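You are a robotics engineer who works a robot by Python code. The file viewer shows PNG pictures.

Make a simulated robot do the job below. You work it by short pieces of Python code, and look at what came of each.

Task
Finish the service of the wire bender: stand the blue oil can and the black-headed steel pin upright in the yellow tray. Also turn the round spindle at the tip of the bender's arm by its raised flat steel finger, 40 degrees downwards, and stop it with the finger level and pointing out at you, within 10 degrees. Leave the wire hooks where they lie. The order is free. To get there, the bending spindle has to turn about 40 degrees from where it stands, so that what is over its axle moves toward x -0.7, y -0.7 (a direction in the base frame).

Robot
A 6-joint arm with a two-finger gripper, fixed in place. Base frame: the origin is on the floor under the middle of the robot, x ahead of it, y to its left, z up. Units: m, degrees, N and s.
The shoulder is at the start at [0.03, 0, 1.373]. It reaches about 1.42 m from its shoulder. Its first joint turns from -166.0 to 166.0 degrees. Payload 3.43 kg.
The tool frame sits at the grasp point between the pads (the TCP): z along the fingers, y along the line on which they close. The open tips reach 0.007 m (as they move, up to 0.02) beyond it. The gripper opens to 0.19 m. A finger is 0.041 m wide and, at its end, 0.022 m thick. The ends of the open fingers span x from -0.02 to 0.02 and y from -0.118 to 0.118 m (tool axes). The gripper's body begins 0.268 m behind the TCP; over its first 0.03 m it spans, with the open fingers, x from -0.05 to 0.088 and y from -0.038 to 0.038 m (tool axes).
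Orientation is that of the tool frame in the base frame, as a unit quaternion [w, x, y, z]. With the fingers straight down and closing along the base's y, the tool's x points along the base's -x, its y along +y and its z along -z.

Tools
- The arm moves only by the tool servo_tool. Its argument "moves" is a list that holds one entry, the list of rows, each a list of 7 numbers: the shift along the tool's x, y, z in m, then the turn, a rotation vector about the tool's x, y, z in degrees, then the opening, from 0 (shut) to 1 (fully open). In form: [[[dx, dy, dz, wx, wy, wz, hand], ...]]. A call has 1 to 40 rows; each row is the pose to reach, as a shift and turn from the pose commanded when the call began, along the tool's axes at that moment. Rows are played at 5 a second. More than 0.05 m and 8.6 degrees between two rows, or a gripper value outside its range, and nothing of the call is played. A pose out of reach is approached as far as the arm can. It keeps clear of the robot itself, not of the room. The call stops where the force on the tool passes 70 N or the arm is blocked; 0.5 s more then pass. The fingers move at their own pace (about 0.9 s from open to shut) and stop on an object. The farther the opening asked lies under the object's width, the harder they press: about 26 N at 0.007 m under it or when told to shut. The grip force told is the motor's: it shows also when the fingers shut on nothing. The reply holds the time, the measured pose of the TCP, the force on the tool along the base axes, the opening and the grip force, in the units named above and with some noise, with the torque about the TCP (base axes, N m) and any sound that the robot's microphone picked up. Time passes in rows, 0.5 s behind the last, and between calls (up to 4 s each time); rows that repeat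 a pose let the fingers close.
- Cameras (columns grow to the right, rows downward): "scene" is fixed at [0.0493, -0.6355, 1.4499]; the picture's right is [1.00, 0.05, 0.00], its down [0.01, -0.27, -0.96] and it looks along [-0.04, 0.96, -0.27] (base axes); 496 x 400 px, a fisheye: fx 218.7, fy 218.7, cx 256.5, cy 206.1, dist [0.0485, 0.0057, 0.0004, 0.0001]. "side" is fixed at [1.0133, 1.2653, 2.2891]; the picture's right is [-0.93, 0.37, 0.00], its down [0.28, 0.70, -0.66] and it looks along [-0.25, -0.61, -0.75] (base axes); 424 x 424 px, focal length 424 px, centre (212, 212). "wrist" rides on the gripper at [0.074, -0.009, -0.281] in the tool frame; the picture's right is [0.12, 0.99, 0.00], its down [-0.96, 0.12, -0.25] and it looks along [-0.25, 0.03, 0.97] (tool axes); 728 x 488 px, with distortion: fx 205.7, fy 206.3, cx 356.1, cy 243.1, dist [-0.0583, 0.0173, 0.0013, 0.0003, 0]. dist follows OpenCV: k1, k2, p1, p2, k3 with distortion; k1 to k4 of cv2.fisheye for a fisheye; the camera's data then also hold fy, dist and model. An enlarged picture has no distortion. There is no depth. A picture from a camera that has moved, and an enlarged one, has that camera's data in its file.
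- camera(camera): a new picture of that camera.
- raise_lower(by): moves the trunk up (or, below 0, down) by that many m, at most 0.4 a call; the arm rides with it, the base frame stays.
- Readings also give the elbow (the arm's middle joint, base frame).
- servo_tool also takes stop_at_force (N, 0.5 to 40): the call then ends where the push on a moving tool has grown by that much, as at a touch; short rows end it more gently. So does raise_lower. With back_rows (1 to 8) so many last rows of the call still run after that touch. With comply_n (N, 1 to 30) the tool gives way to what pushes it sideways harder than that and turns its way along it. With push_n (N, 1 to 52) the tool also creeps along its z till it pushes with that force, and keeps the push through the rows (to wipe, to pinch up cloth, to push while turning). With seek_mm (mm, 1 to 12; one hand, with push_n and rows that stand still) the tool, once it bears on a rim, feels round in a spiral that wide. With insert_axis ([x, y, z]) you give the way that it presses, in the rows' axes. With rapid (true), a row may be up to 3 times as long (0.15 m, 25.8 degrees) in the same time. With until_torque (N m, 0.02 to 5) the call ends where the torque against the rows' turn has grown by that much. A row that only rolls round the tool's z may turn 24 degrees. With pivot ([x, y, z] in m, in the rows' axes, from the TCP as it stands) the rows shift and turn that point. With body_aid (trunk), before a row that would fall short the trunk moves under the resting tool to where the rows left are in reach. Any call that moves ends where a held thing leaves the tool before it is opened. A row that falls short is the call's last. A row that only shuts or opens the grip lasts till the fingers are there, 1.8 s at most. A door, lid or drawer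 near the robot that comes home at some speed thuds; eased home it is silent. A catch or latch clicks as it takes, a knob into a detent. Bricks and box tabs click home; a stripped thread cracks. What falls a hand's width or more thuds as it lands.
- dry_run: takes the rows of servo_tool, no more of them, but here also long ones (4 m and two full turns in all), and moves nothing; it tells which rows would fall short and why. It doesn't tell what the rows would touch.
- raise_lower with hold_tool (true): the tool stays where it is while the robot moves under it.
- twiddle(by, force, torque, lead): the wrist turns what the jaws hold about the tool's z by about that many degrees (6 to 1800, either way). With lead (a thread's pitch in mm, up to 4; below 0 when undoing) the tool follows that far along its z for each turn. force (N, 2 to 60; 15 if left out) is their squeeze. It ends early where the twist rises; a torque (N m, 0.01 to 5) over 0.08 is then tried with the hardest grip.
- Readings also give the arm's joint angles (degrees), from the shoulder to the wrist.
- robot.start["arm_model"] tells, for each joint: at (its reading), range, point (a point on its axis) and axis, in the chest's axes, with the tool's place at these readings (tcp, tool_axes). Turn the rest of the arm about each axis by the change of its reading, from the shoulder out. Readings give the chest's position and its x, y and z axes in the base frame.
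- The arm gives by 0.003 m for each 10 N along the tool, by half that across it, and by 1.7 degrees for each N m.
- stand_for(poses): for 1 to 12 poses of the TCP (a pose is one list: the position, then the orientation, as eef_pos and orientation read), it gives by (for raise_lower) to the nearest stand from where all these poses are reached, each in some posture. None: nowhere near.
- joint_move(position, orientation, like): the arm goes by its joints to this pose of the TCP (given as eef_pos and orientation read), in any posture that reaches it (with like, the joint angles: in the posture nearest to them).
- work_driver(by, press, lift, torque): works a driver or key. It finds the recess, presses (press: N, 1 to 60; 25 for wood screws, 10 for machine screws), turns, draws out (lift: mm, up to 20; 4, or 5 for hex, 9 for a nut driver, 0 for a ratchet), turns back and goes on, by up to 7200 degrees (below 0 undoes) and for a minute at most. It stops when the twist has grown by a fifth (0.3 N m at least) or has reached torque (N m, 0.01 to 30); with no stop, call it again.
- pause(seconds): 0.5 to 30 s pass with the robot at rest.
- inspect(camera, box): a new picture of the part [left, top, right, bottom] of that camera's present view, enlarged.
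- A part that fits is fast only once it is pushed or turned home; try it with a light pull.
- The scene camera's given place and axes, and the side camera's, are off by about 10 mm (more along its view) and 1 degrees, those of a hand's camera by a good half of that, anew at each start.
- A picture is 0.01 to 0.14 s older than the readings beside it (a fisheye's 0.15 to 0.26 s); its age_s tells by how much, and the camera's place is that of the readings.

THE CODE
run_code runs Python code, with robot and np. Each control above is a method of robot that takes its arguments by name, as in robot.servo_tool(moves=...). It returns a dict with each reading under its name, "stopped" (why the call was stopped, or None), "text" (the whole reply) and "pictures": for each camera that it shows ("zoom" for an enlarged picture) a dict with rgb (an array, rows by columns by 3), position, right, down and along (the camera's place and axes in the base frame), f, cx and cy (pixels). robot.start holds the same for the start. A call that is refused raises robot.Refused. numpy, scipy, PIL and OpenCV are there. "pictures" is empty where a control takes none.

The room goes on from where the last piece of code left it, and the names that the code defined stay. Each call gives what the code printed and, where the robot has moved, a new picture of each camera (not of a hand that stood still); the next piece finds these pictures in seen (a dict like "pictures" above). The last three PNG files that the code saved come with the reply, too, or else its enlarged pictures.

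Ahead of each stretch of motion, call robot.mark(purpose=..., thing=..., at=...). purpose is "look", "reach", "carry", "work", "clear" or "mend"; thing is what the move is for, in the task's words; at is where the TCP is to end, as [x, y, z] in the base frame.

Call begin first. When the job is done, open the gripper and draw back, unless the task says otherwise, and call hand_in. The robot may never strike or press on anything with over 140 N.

Request:
begin()

```text
The code runs in /workdir/runs/start0.
t: 0.0
eef_pos: [0.6204, -0.2214, 1.5251]
orientation: [0.0, 0.0, 1.0, 0.0]
wrist_force: [-0.4, 0.1, 0.3]
torque: [0.0, 0.01, 0.01]
opening: 0.1903
gripper_force: 0.0
joint angles: [20.5, 15.8, 0.0, 75.7, 0.0, 88.5, -20.5]
elbow: [0.2172, -0.0692, 1.9098]
trunk travel left (down, up): [-0.35, 0.09]
chest position: [0.0013, -0.0009, 1.3707]
chest axes: [[1.0, -0.0001, -0.0007], [0.0001, 1.0, 0.0], [0.0007, 0.0, 1.0]]
at 0 s; pictures: scene, wrist, side
```

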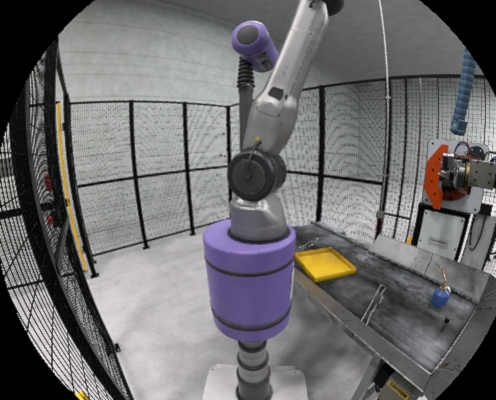

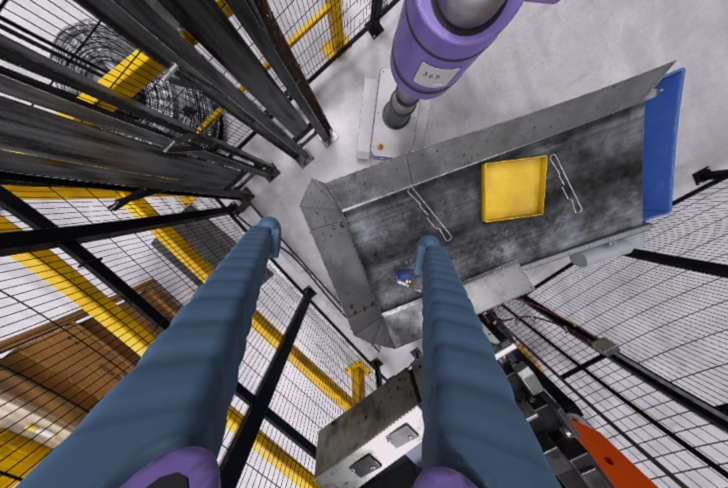

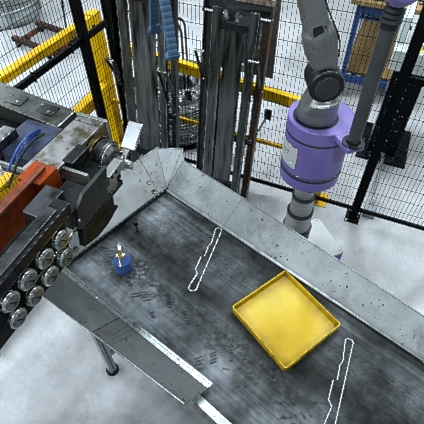

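```python
import json
for k,v in robot.start.items():
    if k!='pictures': print(k, v)
for c,p in robot.start['pictures'].items():
    print(c,{k:(v if k!='rgb' else v.shape) for k,v in p.items()})
r=robot.inspect(camera='side',box=[60,100,180,300])
print(r['text'])
r=robot.inspect(camera='scene',box=[400,110,496,230])
print(r['text'])
r=robot.inspect(camera='scene',box=[400,250,496,350])
print(r['text'])
```

```text
stopped None
text t: 0.0
eef_pos: [0.6204, -0.2214, 1.5251]
orientation: [0.0, 0.0, 1.0, 0.0]
wrist_force: [-0.4, 0.1, 0.3]
torque: [0.0, 0.01, 0.01]
opening: 0.1903
gripper_force: 0.0
joint angles: [20.5, 15.8, 0.0, 75.7, 0.0, 88.5, -20.5]
elbow: [0.2172, -0.0692, 1.9098]
trunk travel left (down, up): [-0.35, 0.09]
chest position: [0.0013, -0.0009, 1.3707]
chest axes: [[1.0, -0.0001, -0.0007], [0.0001, 1.0, 0.0], [0.0007, 0.0, 1.0]]
t 0.0
eef_pos [0.6204, -0.2214, 1.5251]
orientation [0.0, 0.0, 1.0, 0.0]
wrist_force [-0.4, 0.1, 0.3]
torque [0.0, 0.01, 0.01]
opening 0.1903
gripper_force 0.0
joint angles [20.5, 15.8, 0.0, 75.7, 0.0, 88.5, -20.5]
elbow [0.2172, -0.0692, 1.9098]
trunk travel left (down, up) [-0.35, 0.09]
chest position [0.0013, -0.0009, 1.3707]
chest axes [[1.0, -0.0001, -0.0007], [0.0001, 1.0, 0.0], [0.0007, 0.0, 1.0]]
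arm_model {'at': [20.52, 15.78, 0.0, 75.74, 0.0, 88.48, -20.53], 'range': [[-164.0, 164.0], [-84.0, 118.0], [0.0, 0.0], [2.0, 147.0], [-164.0, 164.0], [-115.0, 115.0], [-172.0, 172.0]], 'point': [[0.0292, 0.0, -0.1765], [0.0291, 0.0, 0.0015], [0.0725, -0.0163, 0.1661], [0.2145, -0.0695, 0.5379], [0.3444, -0.1181, 0.5793], [0.6182, -0.2206, 0.5718], [0.6182, -0.2206, 0.5018]], 'axis': [[0.0007, 0.0, -1.0], [0.3505, 0.9366, 0.0002], [0.0, 0.0, 0.0], [0.3505, 0.9366, 0.0002], [0.9363, -0.3504, -0.0259], [0.3505, 0.9366, 0.0001], [0.0007, -0.0001, -1.0]], 'slides': [False, False, False, False, False, False, False], 'tcp': [0.6184, -0.2206, 0.1568], 'tool_axes': [[-1.0, -0.0003, -0.0007], [-0.0003, 1.0, -0.0001], [0.0007, -0.0001, -1.0]]}
scene {'position': array([ 0.0493, -0.6355,  1.4499]), 'right': array([0.999 , 0.0454, 0.    ]), 'down': array([ 0.0121, -0.267 , -0.9636]), 'along': array([-0.0438,  0.9626, -0.2672]), 'f': 218.7, 'cx': 256.5, 'cy': 206.1, 'fy': 218.7, 'dist': array([0.0485, 0.0057, 0.0004, 0.0001]), 'model': 'fisheye', 'age_s': 0.202, 'rgb': (400, 496, 3)}
wrist {'position': array([ 0.5468, -0.2298,  1.8069]), 'right': array([-0.1193,  0.9929, -0.0011]), 'down': array([0.962 , 0.1159, 0.2473]), 'along': array([ 0.2456,  0.0285, -0.969 ]), 'f': 205.7, 'cx': 356.1, 'cy': 243.1, 'fy': 206.3, 'dist': array([-0.0583,  0.0173,  0.0013,  0.0003,  0.    ]), 'model': 'radial', 'age_s': 0.036, 'rgb': (488, 728, 3)}
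side {'position': array([1.0133, 1.2653, 2.2891]), 'right': array([-0.9281,  0.3724,  0.    ]), 'down': array([ 0.279 ,  0.6952, -0.6624]), 'along': array([-0.2467, -0.6148, -0.7491]), 'f': 424.1, 'cx': 212.0, 'cy': 212.0, 'age_s': 0.024, 'rgb': (424, 424, 3)}
2.12 times; it has an f, cx and cy of its own
2.08 times; it has an f, cx and cy of its own
1.19 times; it has an f, cx and cy of its own
at 0 s; pictures: 002_zoom.png, 003_zoom.png, 004_zoom.png
```

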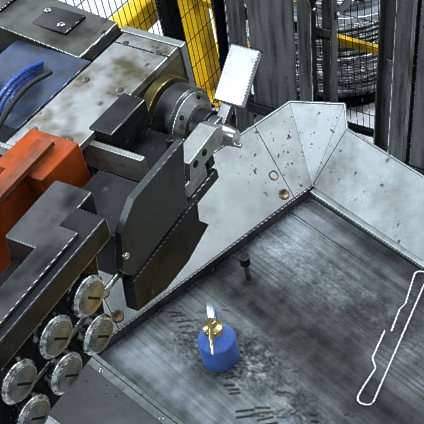

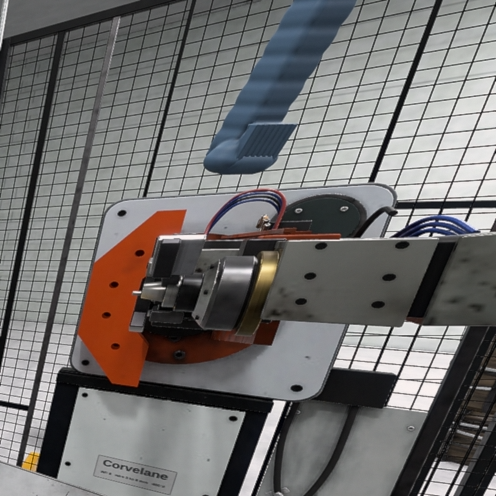

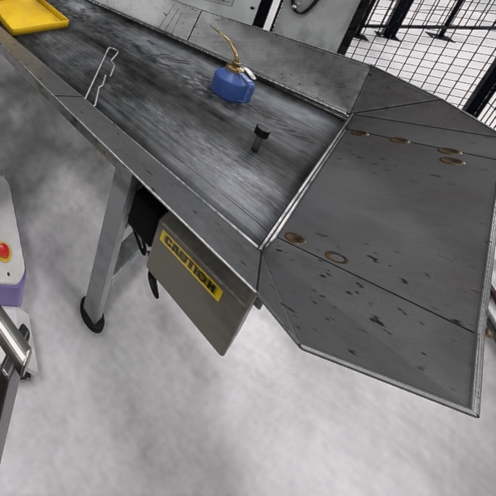

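```python
from PIL import Image
import cv2
def zoom(cam,box,name=None,scale=1):
    r=robot.inspect(camera=cam,box=box)
    p=r['pictures']['zoom']
    if name:
        im=Image.fromarray(p['rgb'])
        if scale!=1: im=im.resize((int(im.width*scale),int(im.height*scale)),Image.LANCZOS)
        im.save(name)
    return p
Z={}
Z['s1']=zoom('side',[85,110,155,180],'a.png',2)
Z['s2']=zoom('side',[95,210,165,280],'b.png',2)
Z['c1']=zoom('scene',[435,150,485,200],'c.png',2)
for k in Z: print(k,{a:(b if a!='rgb' else b.shape) for a,b in Z[k].items()})
```

```text
s1 {'position': array([1.0133, 1.2653, 2.2891]), 'right': array([-0.9281,  0.3724,  0.    ]), 'down': array([ 0.279 ,  0.6952, -0.6624]), 'along': array([-0.2467, -0.6148, -0.7491]), 'f': 2569.1, 'cx': 769.3, 'cy': 617.8, 'age_s': 0.024, 'rgb': (424, 424, 3)}
s2 {'position': array([1.0133, 1.2653, 2.2891]), 'right': array([-0.9281,  0.3724,  0.    ]), 'down': array([ 0.279 ,  0.6952, -0.6624]), 'along': array([-0.2467, -0.6148, -0.7491]), 'f': 2569.1, 'cx': 708.7, 'cy': 12.1, 'age_s': 0.024, 'rgb': (424, 424, 3)}
c1 {'position': array([ 0.0493, -0.6355,  1.4499]), 'right': array([0.999 , 0.0454, 0.    ]), 'down': array([ 0.0121, -0.267 , -0.9636]), 'along': array([-0.0438,  0.9626, -0.2672]), 'f': 879.4, 'cx': -888.6, 'cy': 433.0, 'age_s': 0.202, 'rgb': (496, 496, 3)}
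at 0 s; pictures: a.png, b.png, c.png
```

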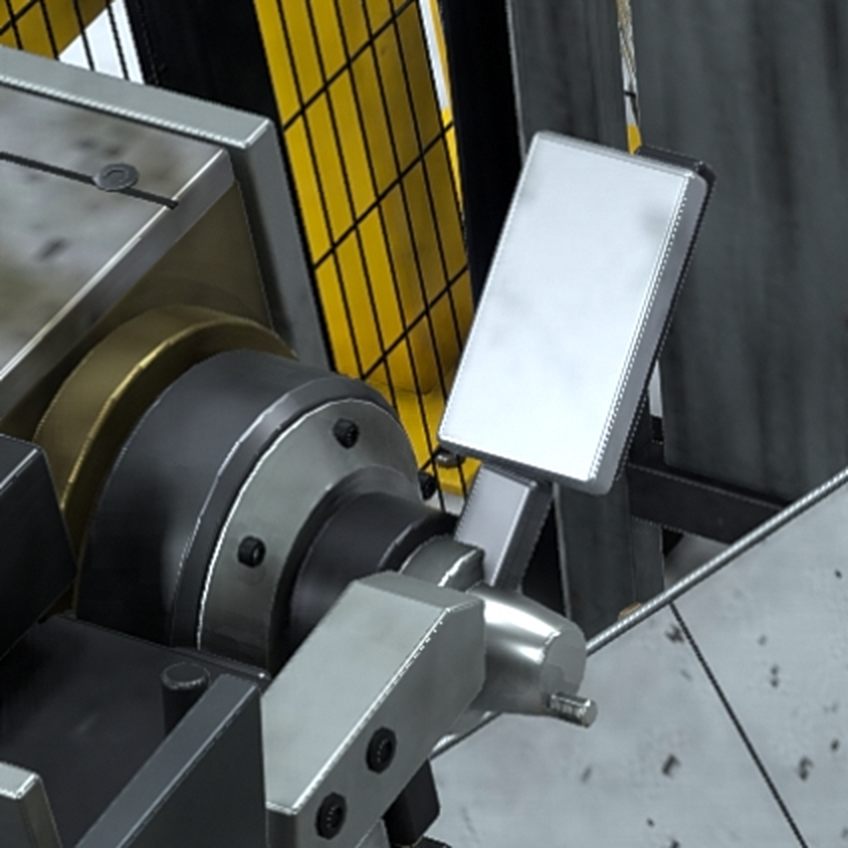

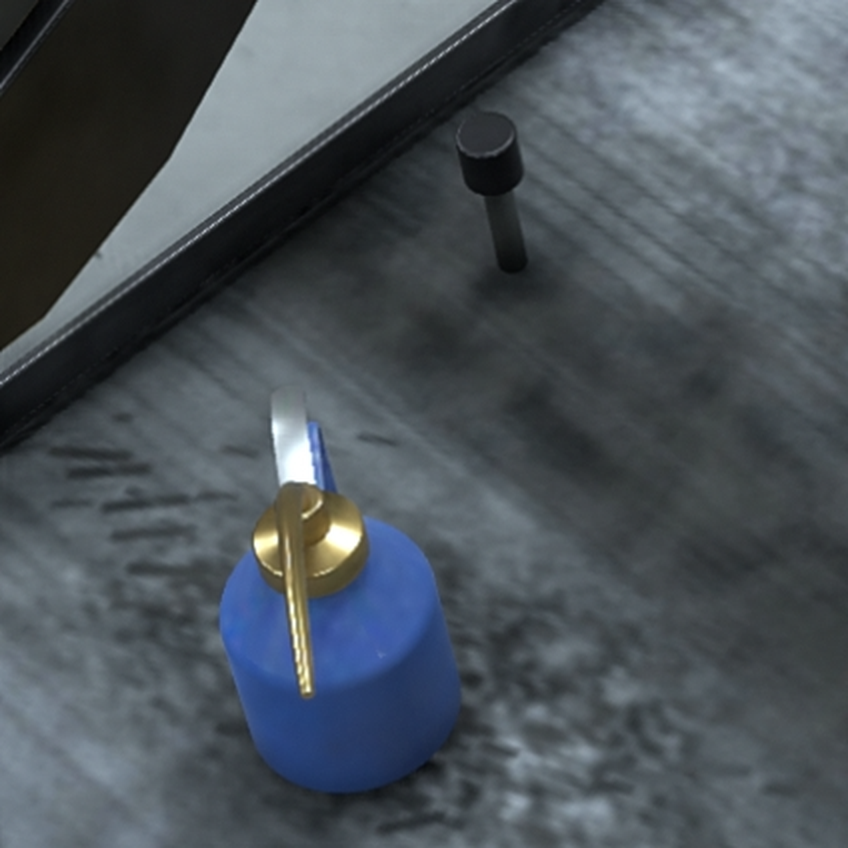

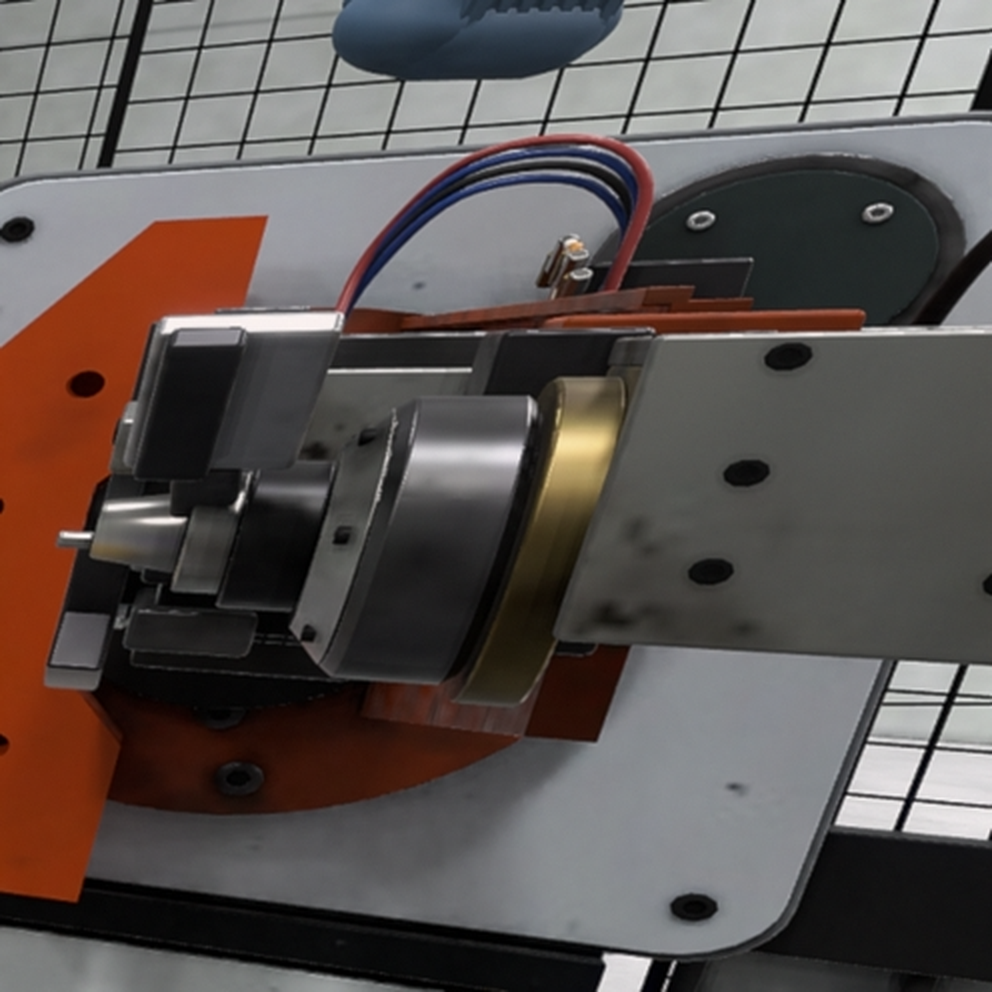

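```python
Z['w1']=zoom('wrist',[360,230,460,330],'a.png',1.5)
Z['w2']=zoom('wrist',[440,130,600,250],'b.png',1.5)
Z['w3']=zoom('wrist',[400,280,640,488],'c.png',1.5)
for k in ['w1','w2','w3']: print(k,{a:(b if a!='rgb' else b.shape) for a,b in Z[k].items()})
```

```text
w1 {'position': array([ 0.5468, -0.2298,  1.8069]), 'right': array([-0.1193,  0.9929, -0.0011]), 'down': array([0.962 , 0.1159, 0.2473]), 'along': array([ 0.2456,  0.0285, -0.969 ]), 'f': 981.6, 'cx': 101.4, 'cy': 63.5, 'age_s': 0.036, 'rgb': (485, 728, 3)}
w2 {'position': array([ 0.5468, -0.2298,  1.8069]), 'right': array([-0.1193,  0.9929, -0.0011]), 'down': array([0.962 , 0.1159, 0.2473]), 'along': array([ 0.2456,  0.0285, -0.969 ]), 'f': 792.2, 'cx': -292.6, 'cy': 458.6, 'age_s': 0.036, 'rgb': (485, 728, 3)}
w3 {'position': array([ 0.5468, -0.2298,  1.8069]), 'right': array([-0.1193,  0.9929, -0.0011]), 'down': array([0.962 , 0.1159, 0.2473]), 'along': array([ 0.2456,  0.0285, -0.969 ]), 'f': 457.0, 'cx': -14.8, 'cy': -82.0, 'age_s': 0.036, 'rgb': (485, 728, 3)}
at 0 s; pictures: a.png, b.png, c.png
```

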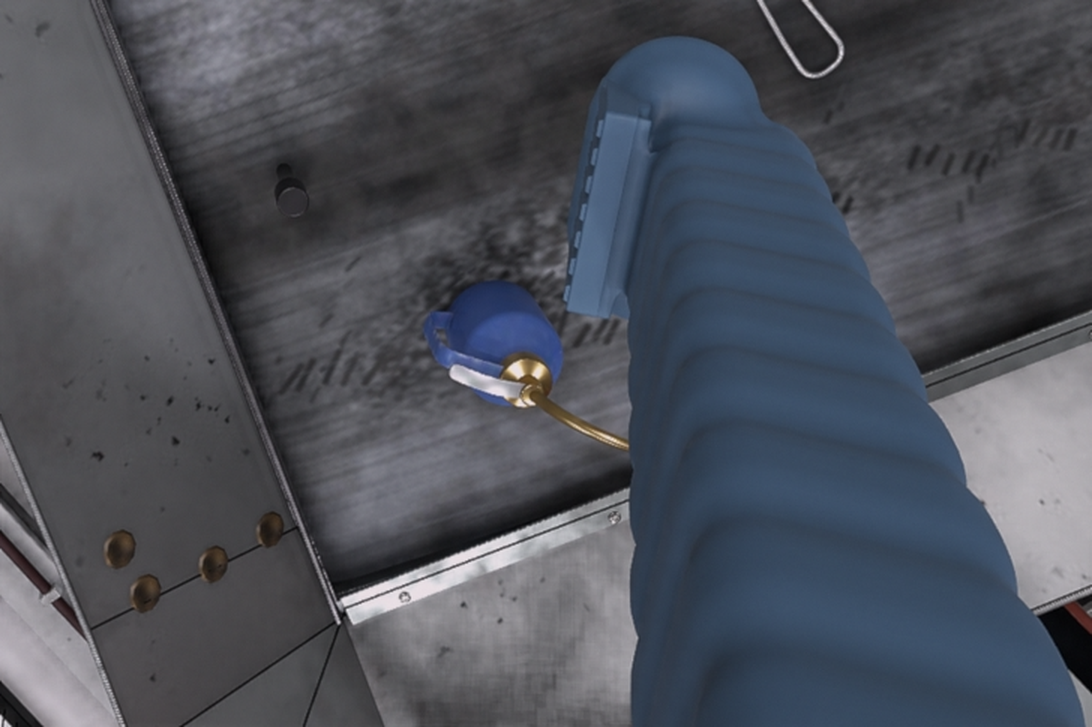

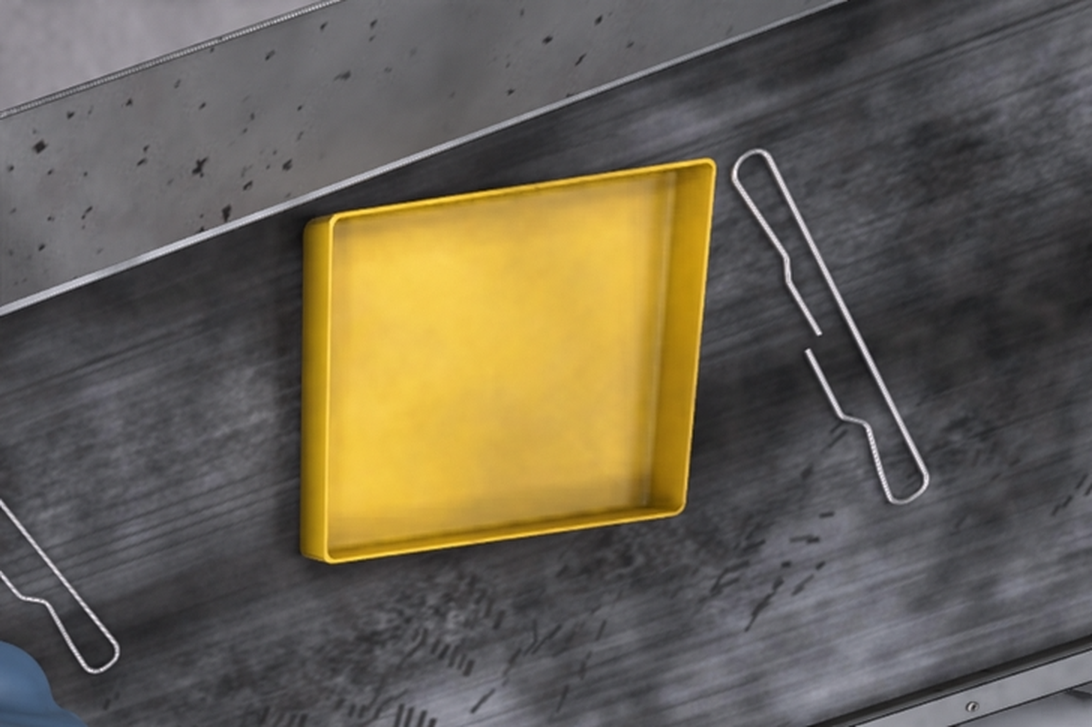

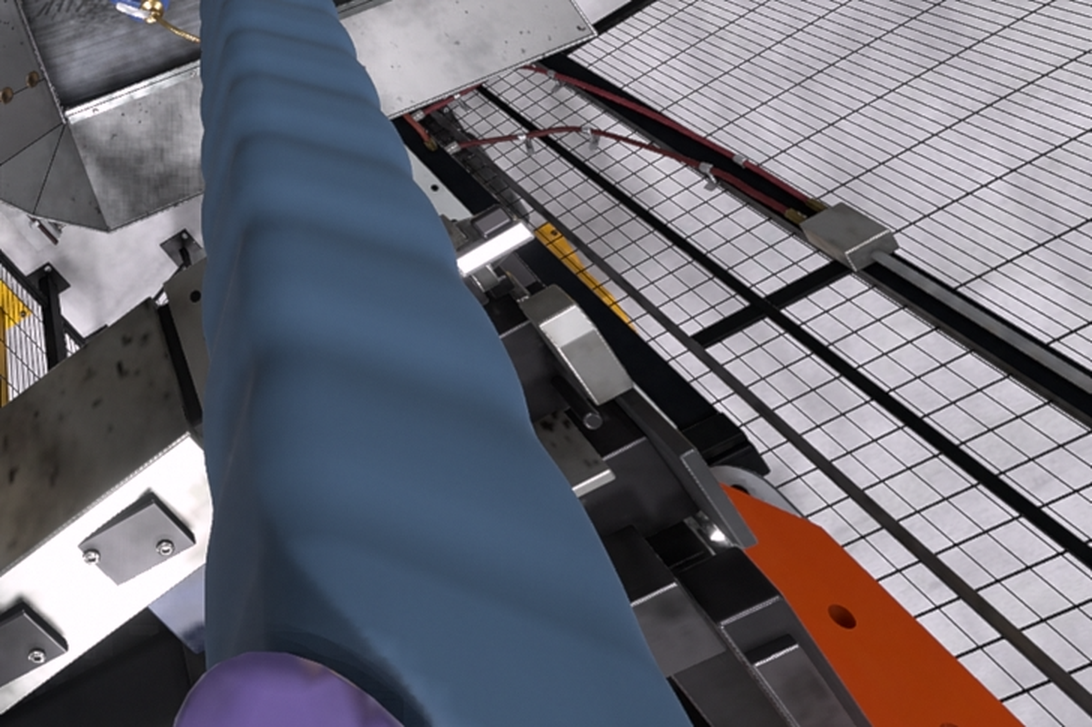

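```python
def ray(p,u,v,s=1):
    u=(u+0.5)/s-0.5 if False else u/s; v=v/s
    x=(u-p['cx'])/p['f']; y=(v-p['cy'])/p.get('fy',p['f'])
    if p.get('model')=='fisheye':
        xy=cv2.fisheye.undistortPoints(np.array([[[x,y]]],float),np.eye(3),np.array(p['dist'],float))[0,0]; x,y=xy
    elif p.get('model')=='radial':
        xy=cv2.undistortPoints(np.array([[[x,y]]],float),np.eye(3),np.array(p['dist'],float))[0,0]; x,y=xy
    d=x*p['right']+y*p['down']+p['along']
    return np.array(p['position'],float), d/np.linalg.norm(d)
def tri(*rays):
    A=np.zeros((3,3));b=np.zeros(3)
    for o,d in rays:
        M=np.eye(3)-np.outer(d,d);A+=M;b+=M@o
    X=np.linalg.solve(A,b)
    return X,[round(float(np.linalg.norm(np.cross(X-o,d))),4) for o,d in rays]
def atz(r,z):
    o,d=r; return o+d*(z-o[2])/d[2]
print('pin top',tri(ray(Z['s2'],487,135,2),ray(Z['w1'],292,201,1.5)))
print('pin foot',tri(ray(Z['s2'],513,262,2),ray(Z['w1'],284,170,1.5)))
print('can top',tri(ray(Z['s2'],303,497,2),ray(Z['w1'],531,395,1.5)))
Z['s3']=zoom('side',[225,260,350,385],'a.png',2)
Z['c2']=zoom('scene',[425,270,470,340],'b.png',2)
Z['c3']=zoom('scene',[288,225,368,295],'c.png',2)
```

```text
pin top (array([ 0.87454721, -0.08174885,  0.75345947]), [0.0084, 0.0084])
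pin foot (array([ 0.87471493, -0.08108888,  0.67477424]), [0.0082, 0.0082])
can top (array([0.98448691, 0.10653445, 0.8091219 ]), [0.0082, 0.0082])
at 0 s; pictures: a.png, b.png, c.png
```

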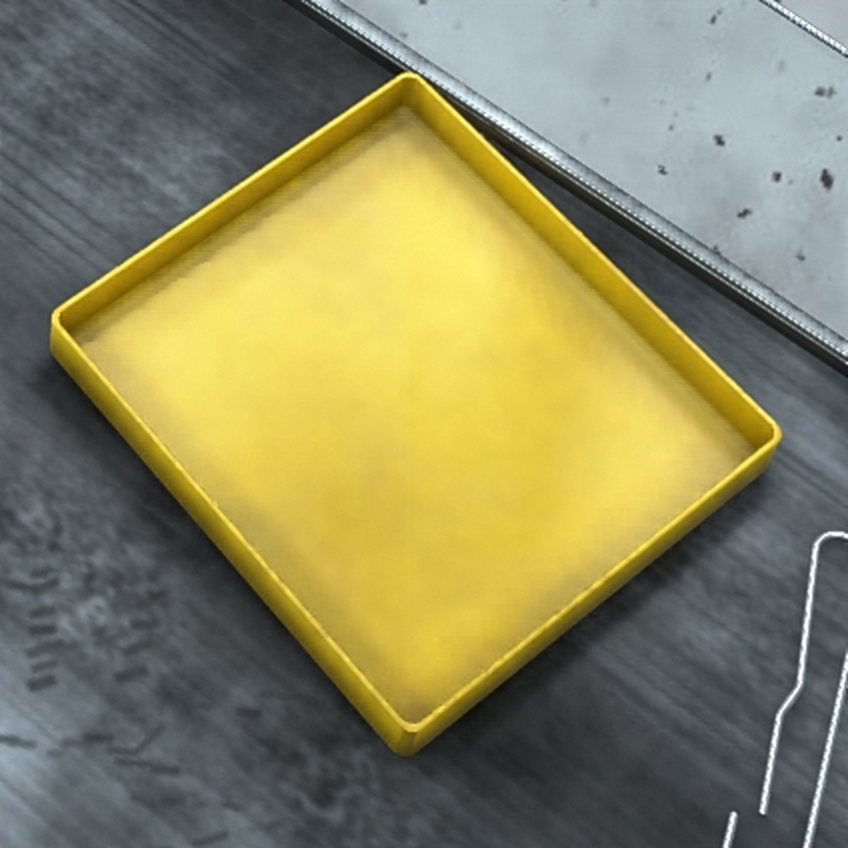

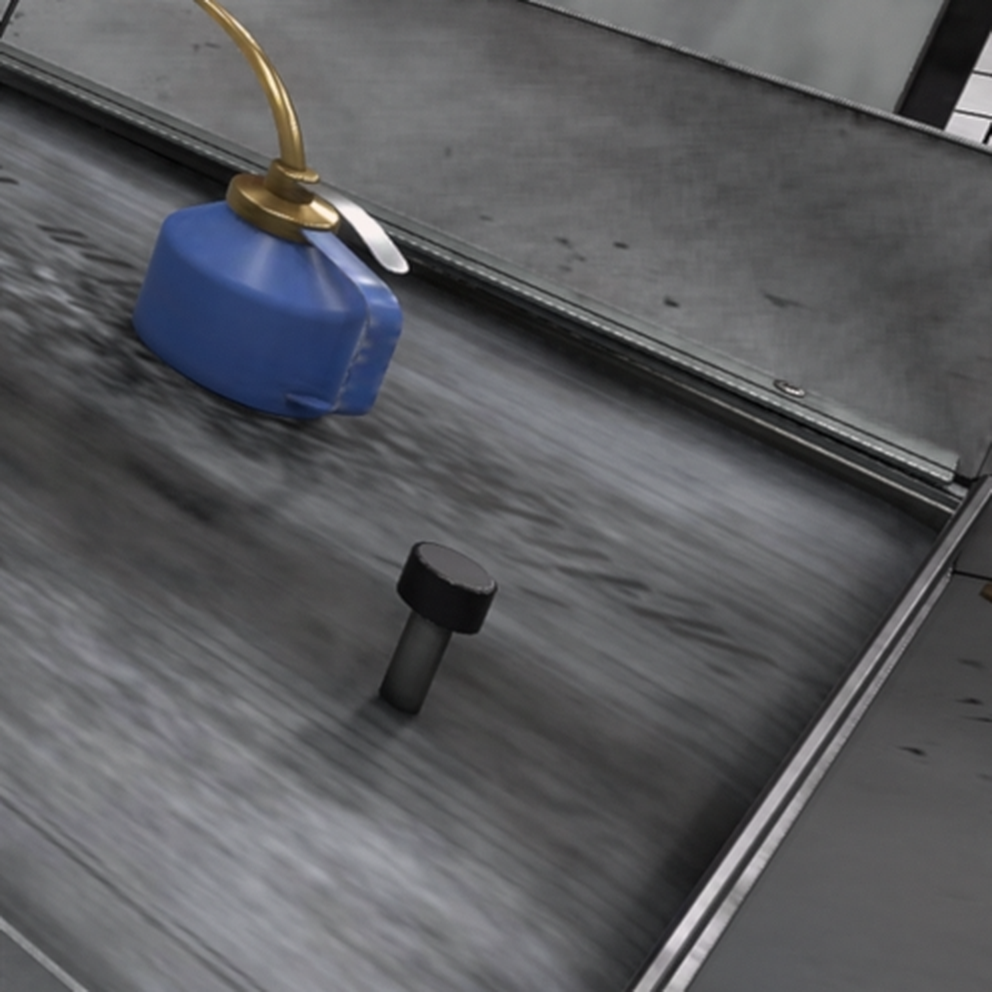

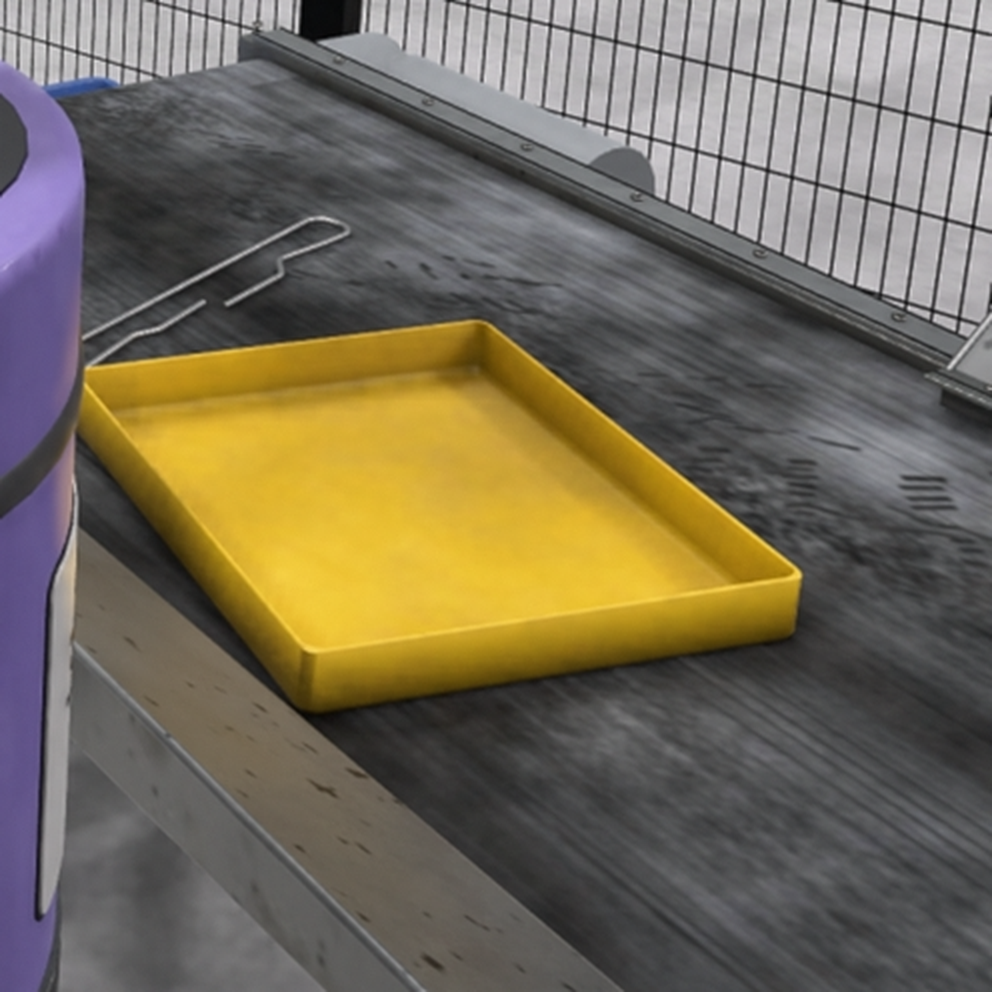

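```python
Z['s4']=zoom('side',[170,220,245,295],'a.png',2)
Z['c4']=zoom('scene',[345,275,400,330],'b.png',2)
Z['w4']=zoom('wrist',[390,180,470,245],'c.png',1.5)
```

```text
at 0 s; pictures: a.png, b.png, c.png
```

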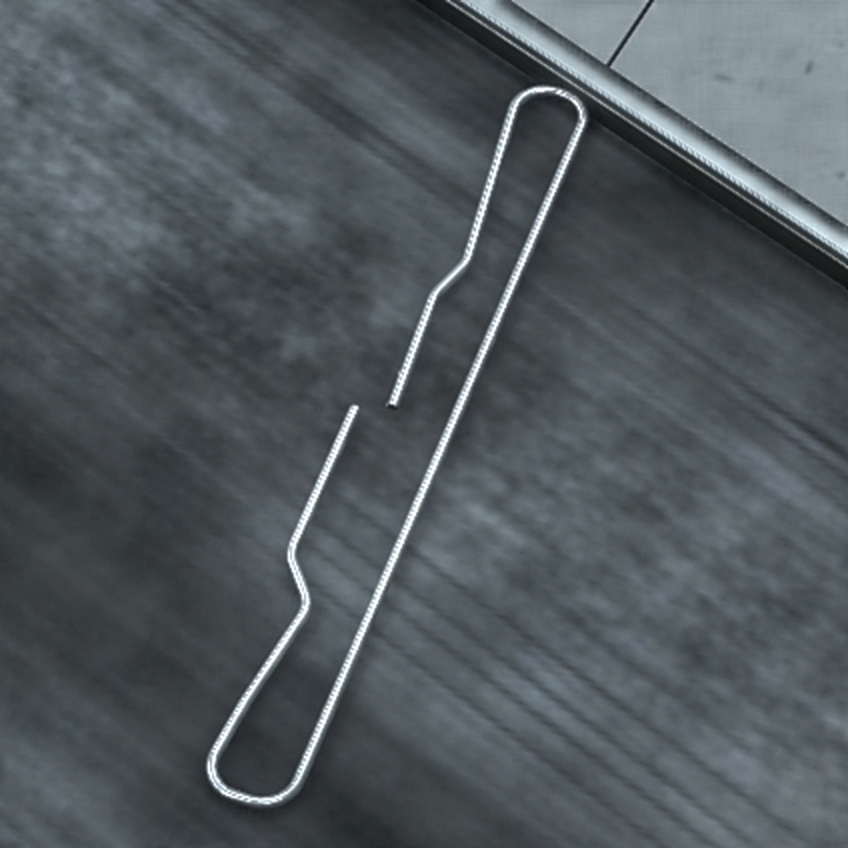

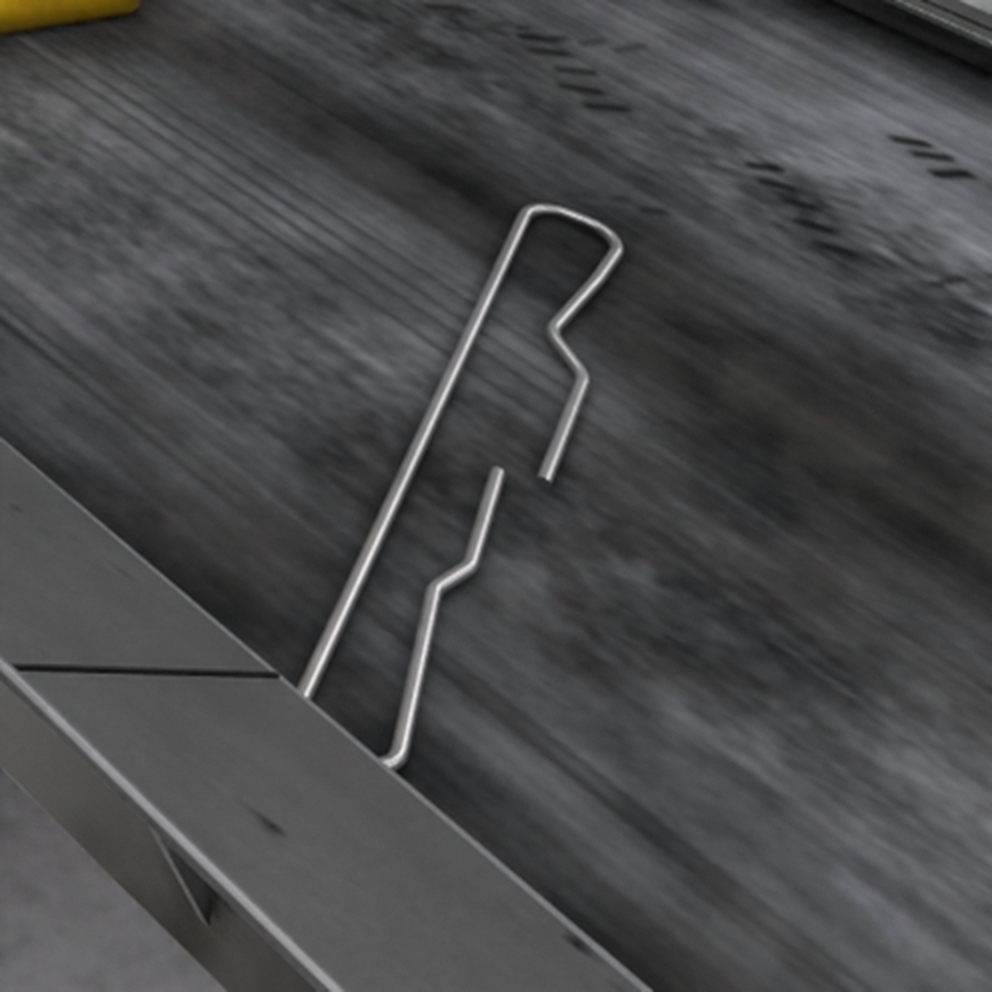

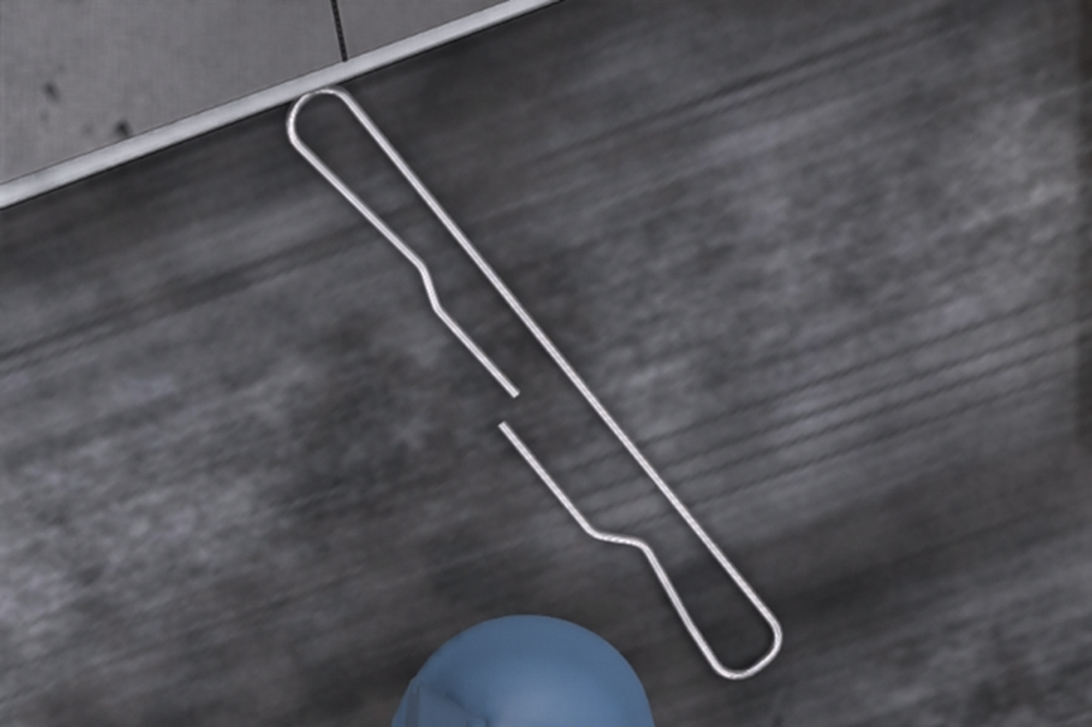

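```python
Z['s5']=zoom('side',[125,0,205,80],'a.png',2)
Z['c5']=zoom('scene',[435,90,490,145],'b.png',2)
Z['w5']=zoom('wrist',[480,325,540,375],'c.png',1.5)
```

```text
at 0 s; pictures: a.png, b.png, c.png
```

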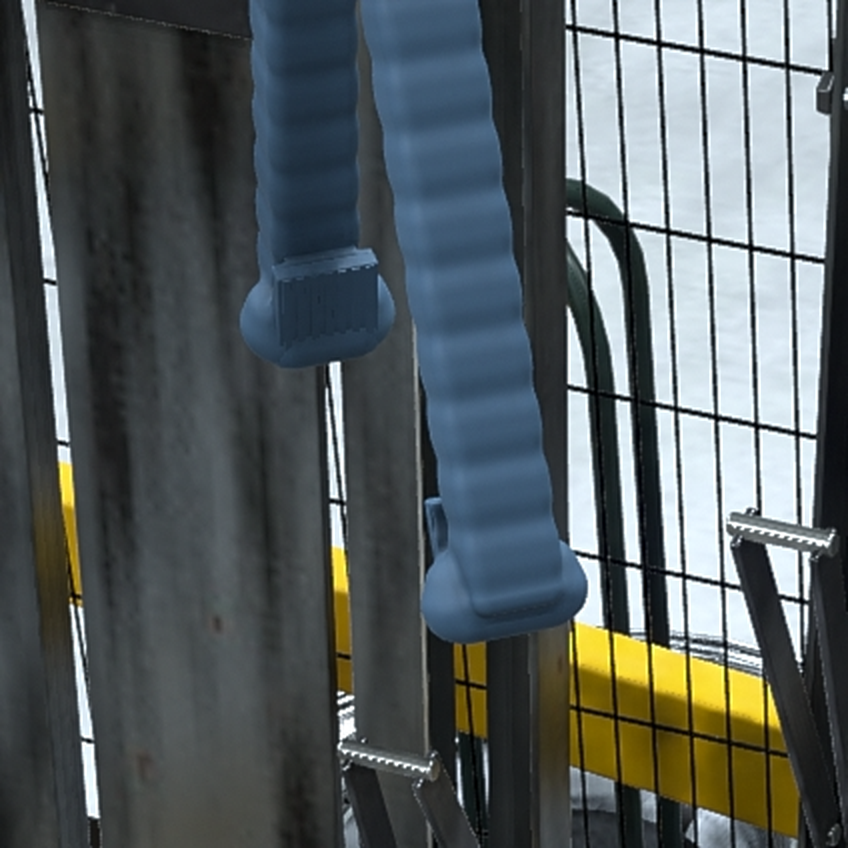

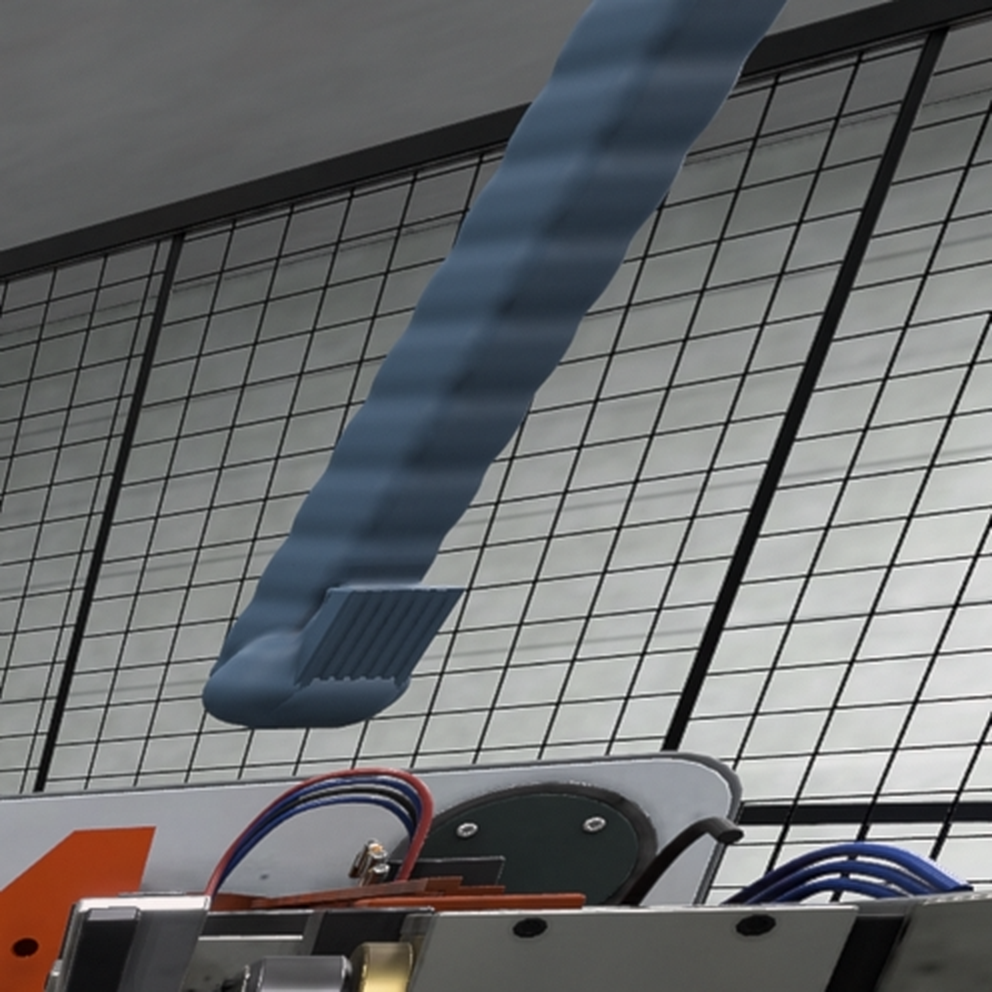

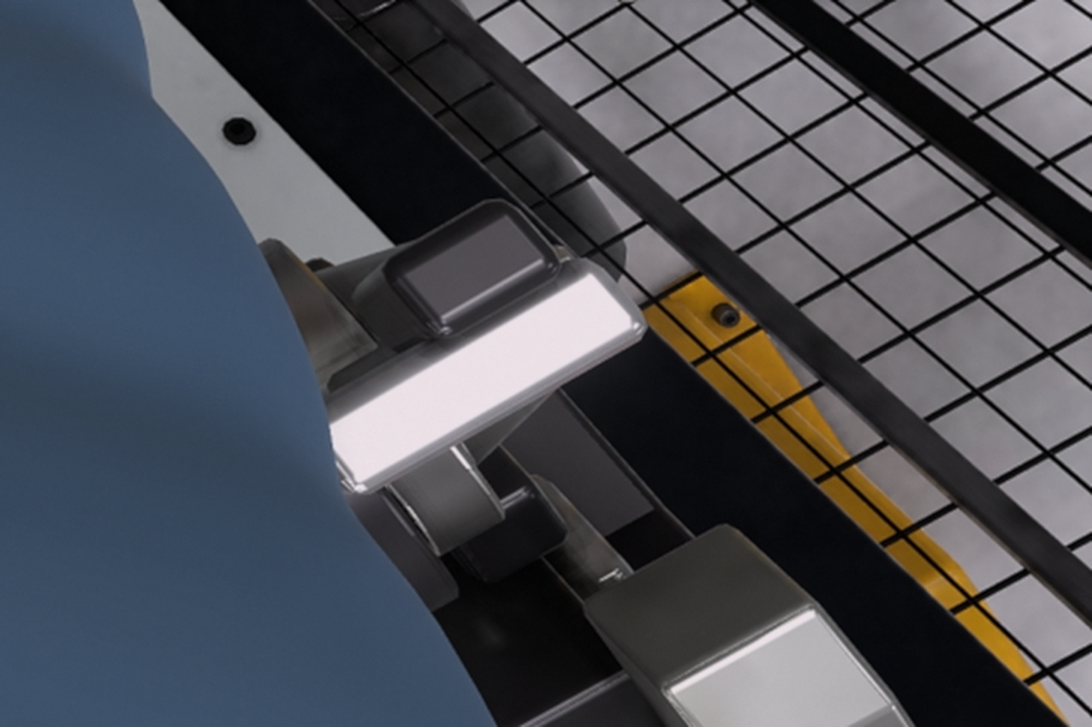

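```python
from scipy.optimize import least_squares
from scipy.spatial.transform import Rotation as R
def camof(k): return {'s':'side','c':'scene','w':'wrist'}[k[0]]
SC={}
for k in Z: SC[k]=1.5 if k[0]=='w' else 2
obs={
'tA':[('s3',408,73),('w2',331,214),('c3',310,654)],
'tB':[('s3',53,317),('w2',327,561),('c3',800,573)],
'tC':[('s3',411,729),('w2',685,513),('c3',482,321)],
'tD':[('s3',780,434),('w2',714,160)],
'h2n':[('s3',763,812),('w2',819,333),('c3',204,301)],
'h2f':[('s3',733,814),('w2',808,351),('c3',227,304)],
'pintop':[('s2',487,135),('w1',292,201),('c2',457,567)],
'pinfoot':[('s2',513,262),('w1',284,170),('c2',400,703)],
'h1n':[('s4',392,405),('c4',499,468),('w4',517,395)],
'h1f':[('s4',354,407),('c4',545,479),('w4',502,425)],
'h1k1':[('s4',291,553),('c4',585,378),('w4',594,535)],
'h1k2':[('s4',307,602),('c4',554,328),('w4',642,544)],
'h1k3':[('s4',433,294),('c4',472,567),('w4',437,309)],
'h1k4':[('s4',467,261),('c4',436,588),('w4',423,267)],
'fing+':[('s5',504,601),('c5',306,685)],
'fing-':[('s5',317,325)],
'P2':[('s1',700,176),('w5',643,328),('c1',162,319)],
'P1':[('s1',537,131),('w5',355,492),('c1',343,313)],
'sppin':[('s1',590,713),('c1',60,539)],
}
known={'fing+':(np.array([0.6204,-0.2214+0.107,1.5251+0.004]),0.003),'fing-':(np.array([0.6204,-0.2214-0.107,1.5251+0.004]),0.003)}
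cams=['side','scene','wrist']
def corr(p,cam,par):
    # par: 6 (dt, rotvec) in camera's own axes
    B=np.array([p['right'],p['down'],p['along']]).T
    U,_,Vt=np.linalg.svd(B);B=U@Vt
    q=dict(p)
    q['position']=np.array(p['position'])+B@par[:3]
    B2=B@R.from_rotvec(par[3:6]).as_matrix()
    q['right'],q['down'],q['along']=B2.T
    return q
def proj(p,X):
    d=np.array(X)-p['position']
    x,y,z=d@p['right'],d@p['down'],d@p['along']
    return np.array([p['f']*x/z+p['cx'],p['f']*y/z+p['cy']])
def BA(obs,known,extra=None):
    names=list(obs)
    X0=[]
    for n in names:
        if n in known: X0.append(known[n][0])
        else: X0.append(tri(*[ray(Z[k],u,v,SC[k]) for k,u,v in obs[n]])[0])
    x0=np.r_[np.zeros(18),np.ravel(X0)]
    def res(x):
        out=[]
        P={c:x[6*i:6*i+6] for i,c in enumerate(cams)}
        for c in cams:
            s=0.55 if c=='wrist' else 1
            out+=list(P[c][:3]/(np.array([0.006,0.006,0.010])*s))+list(P[c][3:]/(np.radians(0.6)*s))
        cc={}
        for j,n in enumerate(names):
            X=x[18+3*j:21+3*j]
            for k,u,v in obs[n]:
                if k not in cc: cc[k]=corr(Z[k],camof(k),P[camof(k)])
                out+=list((proj(cc[k],X)*SC[k]-[u,v])/3.0)
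            if n in known: out+=list((X-known[n][0])/known[n][1])
        if extra: out+=list(extra({n:x[18+3*j:21+3*j] for j,n in enumerate(names)}))
        return np.array(out)
    s=least_squares(res,x0,loss='soft_l1',x_scale=0.01)
    x=s.x
    P={c:x[6*i:6*i+6] for i,c in enumerate(cams)}
    pts={n:x[18+3*j:21+3*j] for j,n in enumerate(names)}
    cov=np.linalg.inv(s.jac.T@s.jac)
    for j,n in enumerate(names):
        e=[np.round(proj(corr(Z[k],camof(k),P[camof(k)]),pts[n])*SC[k]-[u,v],1).tolist() for k,u,v in obs[n]]
        print(n,np.round(pts[n],4),np.round(np.sqrt(np.diag(cov)[18+3*j:21+3*j]),4),e)
    for c in cams: print(c,np.round(P[c][:3],4),np.round(np.degrees(P[c][3:]),2))
    return P,pts
def ex(p):
    return [(p['tA'][2]-p['tB'][2])/0.001,(p['tA'][2]-p['tC'][2])/0.001,(p['tA'][2]-p['tD'][2])/0.001,(p['h1n'][2]-p['h2n'][2])/0.001,(p['h1f'][2]-p['h2f'][2])/0.001,(p['P1'][2]-p['P2'][2])/0.001,(p['pinfoot'][2]+0.002-p['h1n'][2])/0.002]
P,pts=BA(obs,known,ex)
```

```text
tA [0.3311 0.4045 0.7352] [0.0047 0.0055 0.0058] [[1.1, -1.8], [0.0, 3.7], [-0.4, -0.5]]
tB [0.6149 0.4827 0.7353] [0.0047 0.0055 0.0058] [[0.3, -0.1], [1.1, 0.1], [0.3, 1.0]]
tC [0.5341 0.7859 0.7354] [0.0053 0.0068 0.0059] [[0.4, 0.9], [-2.3, -1.1], [0.4, -0.6]]
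tD [0.2498 0.7098 0.7351] [0.0056 0.0067 0.0059] [[0.5, -0.5], [0.0, 0.9]]
h2n [0.3665 0.8856 0.6997] [0.0058 0.0075 0.006 ] [[-0.8, -0.1], [0.7, 0.5], [-1.1, 0.2]]
h2f [0.3824 0.8807 0.7   ] [0.0057 0.0075 0.006 ] [[-0.5, 0.1], [0.1, 0.2], [-0.7, -0.0]]
pintop [ 0.8723 -0.0808  0.7746] [0.0043 0.004  0.0057] [[-1.0, -0.9], [0.8, 0.7], [-1.1, 0.8]]
pinfoot [ 0.872  -0.0809  0.6964] [0.0045 0.0041 0.0061] [[0.2, -0.4], [-0.7, -0.3], [0.5, -1.2]]
h1n [0.6216 0.1766 0.6997] [0.0042 0.0045 0.006 ] [[0.4, 0.5], [0.2, 1.2], [0.6, 0.1]]
h1f [0.6364 0.1719 0.7   ] [0.0042 0.0044 0.006 ] [[0.2, 0.3], [0.8, -0.2], [0.1, -0.8]]
h1k1 [0.6848 0.2283 0.6984] [0.0044 0.0046 0.006 ] [[-0.6, 0.4], [-0.2, -0.8], [-1.0, -0.9]]
h1k2 [0.6868 0.2534 0.7005] [0.0044 0.0046 0.006 ] [[0.3, -0.6], [-0.0, 1.1], [1.3, 0.8]]
h1k3 [0.5855 0.1294 0.6991] [0.0042 0.0044 0.0059] [[0.1, 0.2], [0.2, -0.3], [-0.4, -0.2]]
h1k4 [0.5665 0.1187 0.6997] [0.0041 0.0044 0.0059] [[-0.7, 0.1], [-0.3, -0.2], [-0.1, -0.5]]
fing+ [ 0.6207 -0.1147  1.5299] [0.0022 0.0026 0.0023] [[-0.6, -1.1], [-0.5, 1.2]]
fing- [ 0.6221 -0.3297  1.5313] [0.0025 0.0032 0.0028] [[0.7, 0.6]]
P2 [0.8102 0.1406 1.461 ] [0.0029 0.0033 0.0028] [[-4.3, -0.3], [1.0, -1.9], [1.0, -1.0]]
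P1 [0.8438 0.1068 1.4612] [0.0029 0.0033 0.0028] [[3.0, 1.0], [-0.9, 1.2], [-0.4, -0.1]]
sppin [0.875  0.2271 1.3642] [0.0032 0.0038 0.0033] [[0.7, 0.5], [0.9, -0.5]]
side [-0.0004  0.0024  0.0043] [ 0.51 -0.25 -0.15]
scene [ 0.0001  0.0042 -0.0045] [0.11 0.09 0.86]
wrist [ 0.0043 -0.0037  0.0027] [-0.03  0.14  0.07]
at 0 s; pictures: none, as the robot has not moved
```

```python
def C(k): return corr(Z[k],camof(k),P[camof(k)])
def cr(k,u,v): return ray(C(k),u,v,SC[k])
def T(*o): return tri(*[cr(*a) for a in o])
Z['s6']=zoom('side',[108,145,143,180],'a.png',2);SC['s6']=2
Z['c6']=zoom('scene',[437,160,462,190],'b.png',2);SC['c6']=2
Z['s7']=zoom('side',[20,100,160,240],'c.png',2);SC['s7']=2
print('cone end',T(('s1',563,655),('c1',99,529)))
print('P3',T(('s1',592,486),('c1',112,470)))
print('can neck',T(('s2',303,497),('w1',531,395),('c2',293,172)))
print('lever end',T(('s2',288,387),('w1',451,372),('c2',403,271)))
```

```text
cone end (array([0.87624117, 0.2104727 , 1.37054808]), [0.0012, 0.0012])
P3 (array([0.85500357, 0.18587085, 1.40024249]), [0.0045, 0.0045])
can neck (array([0.98056799, 0.10471376, 0.82380852]), [0.0005, 0.0014, 0.0013])
lever end (array([0.97430764, 0.04609843, 0.8148097 ]), [0.0008, 0.0007, 0.0006])
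at 0 s; pictures: a.png, b.png, c.png
```

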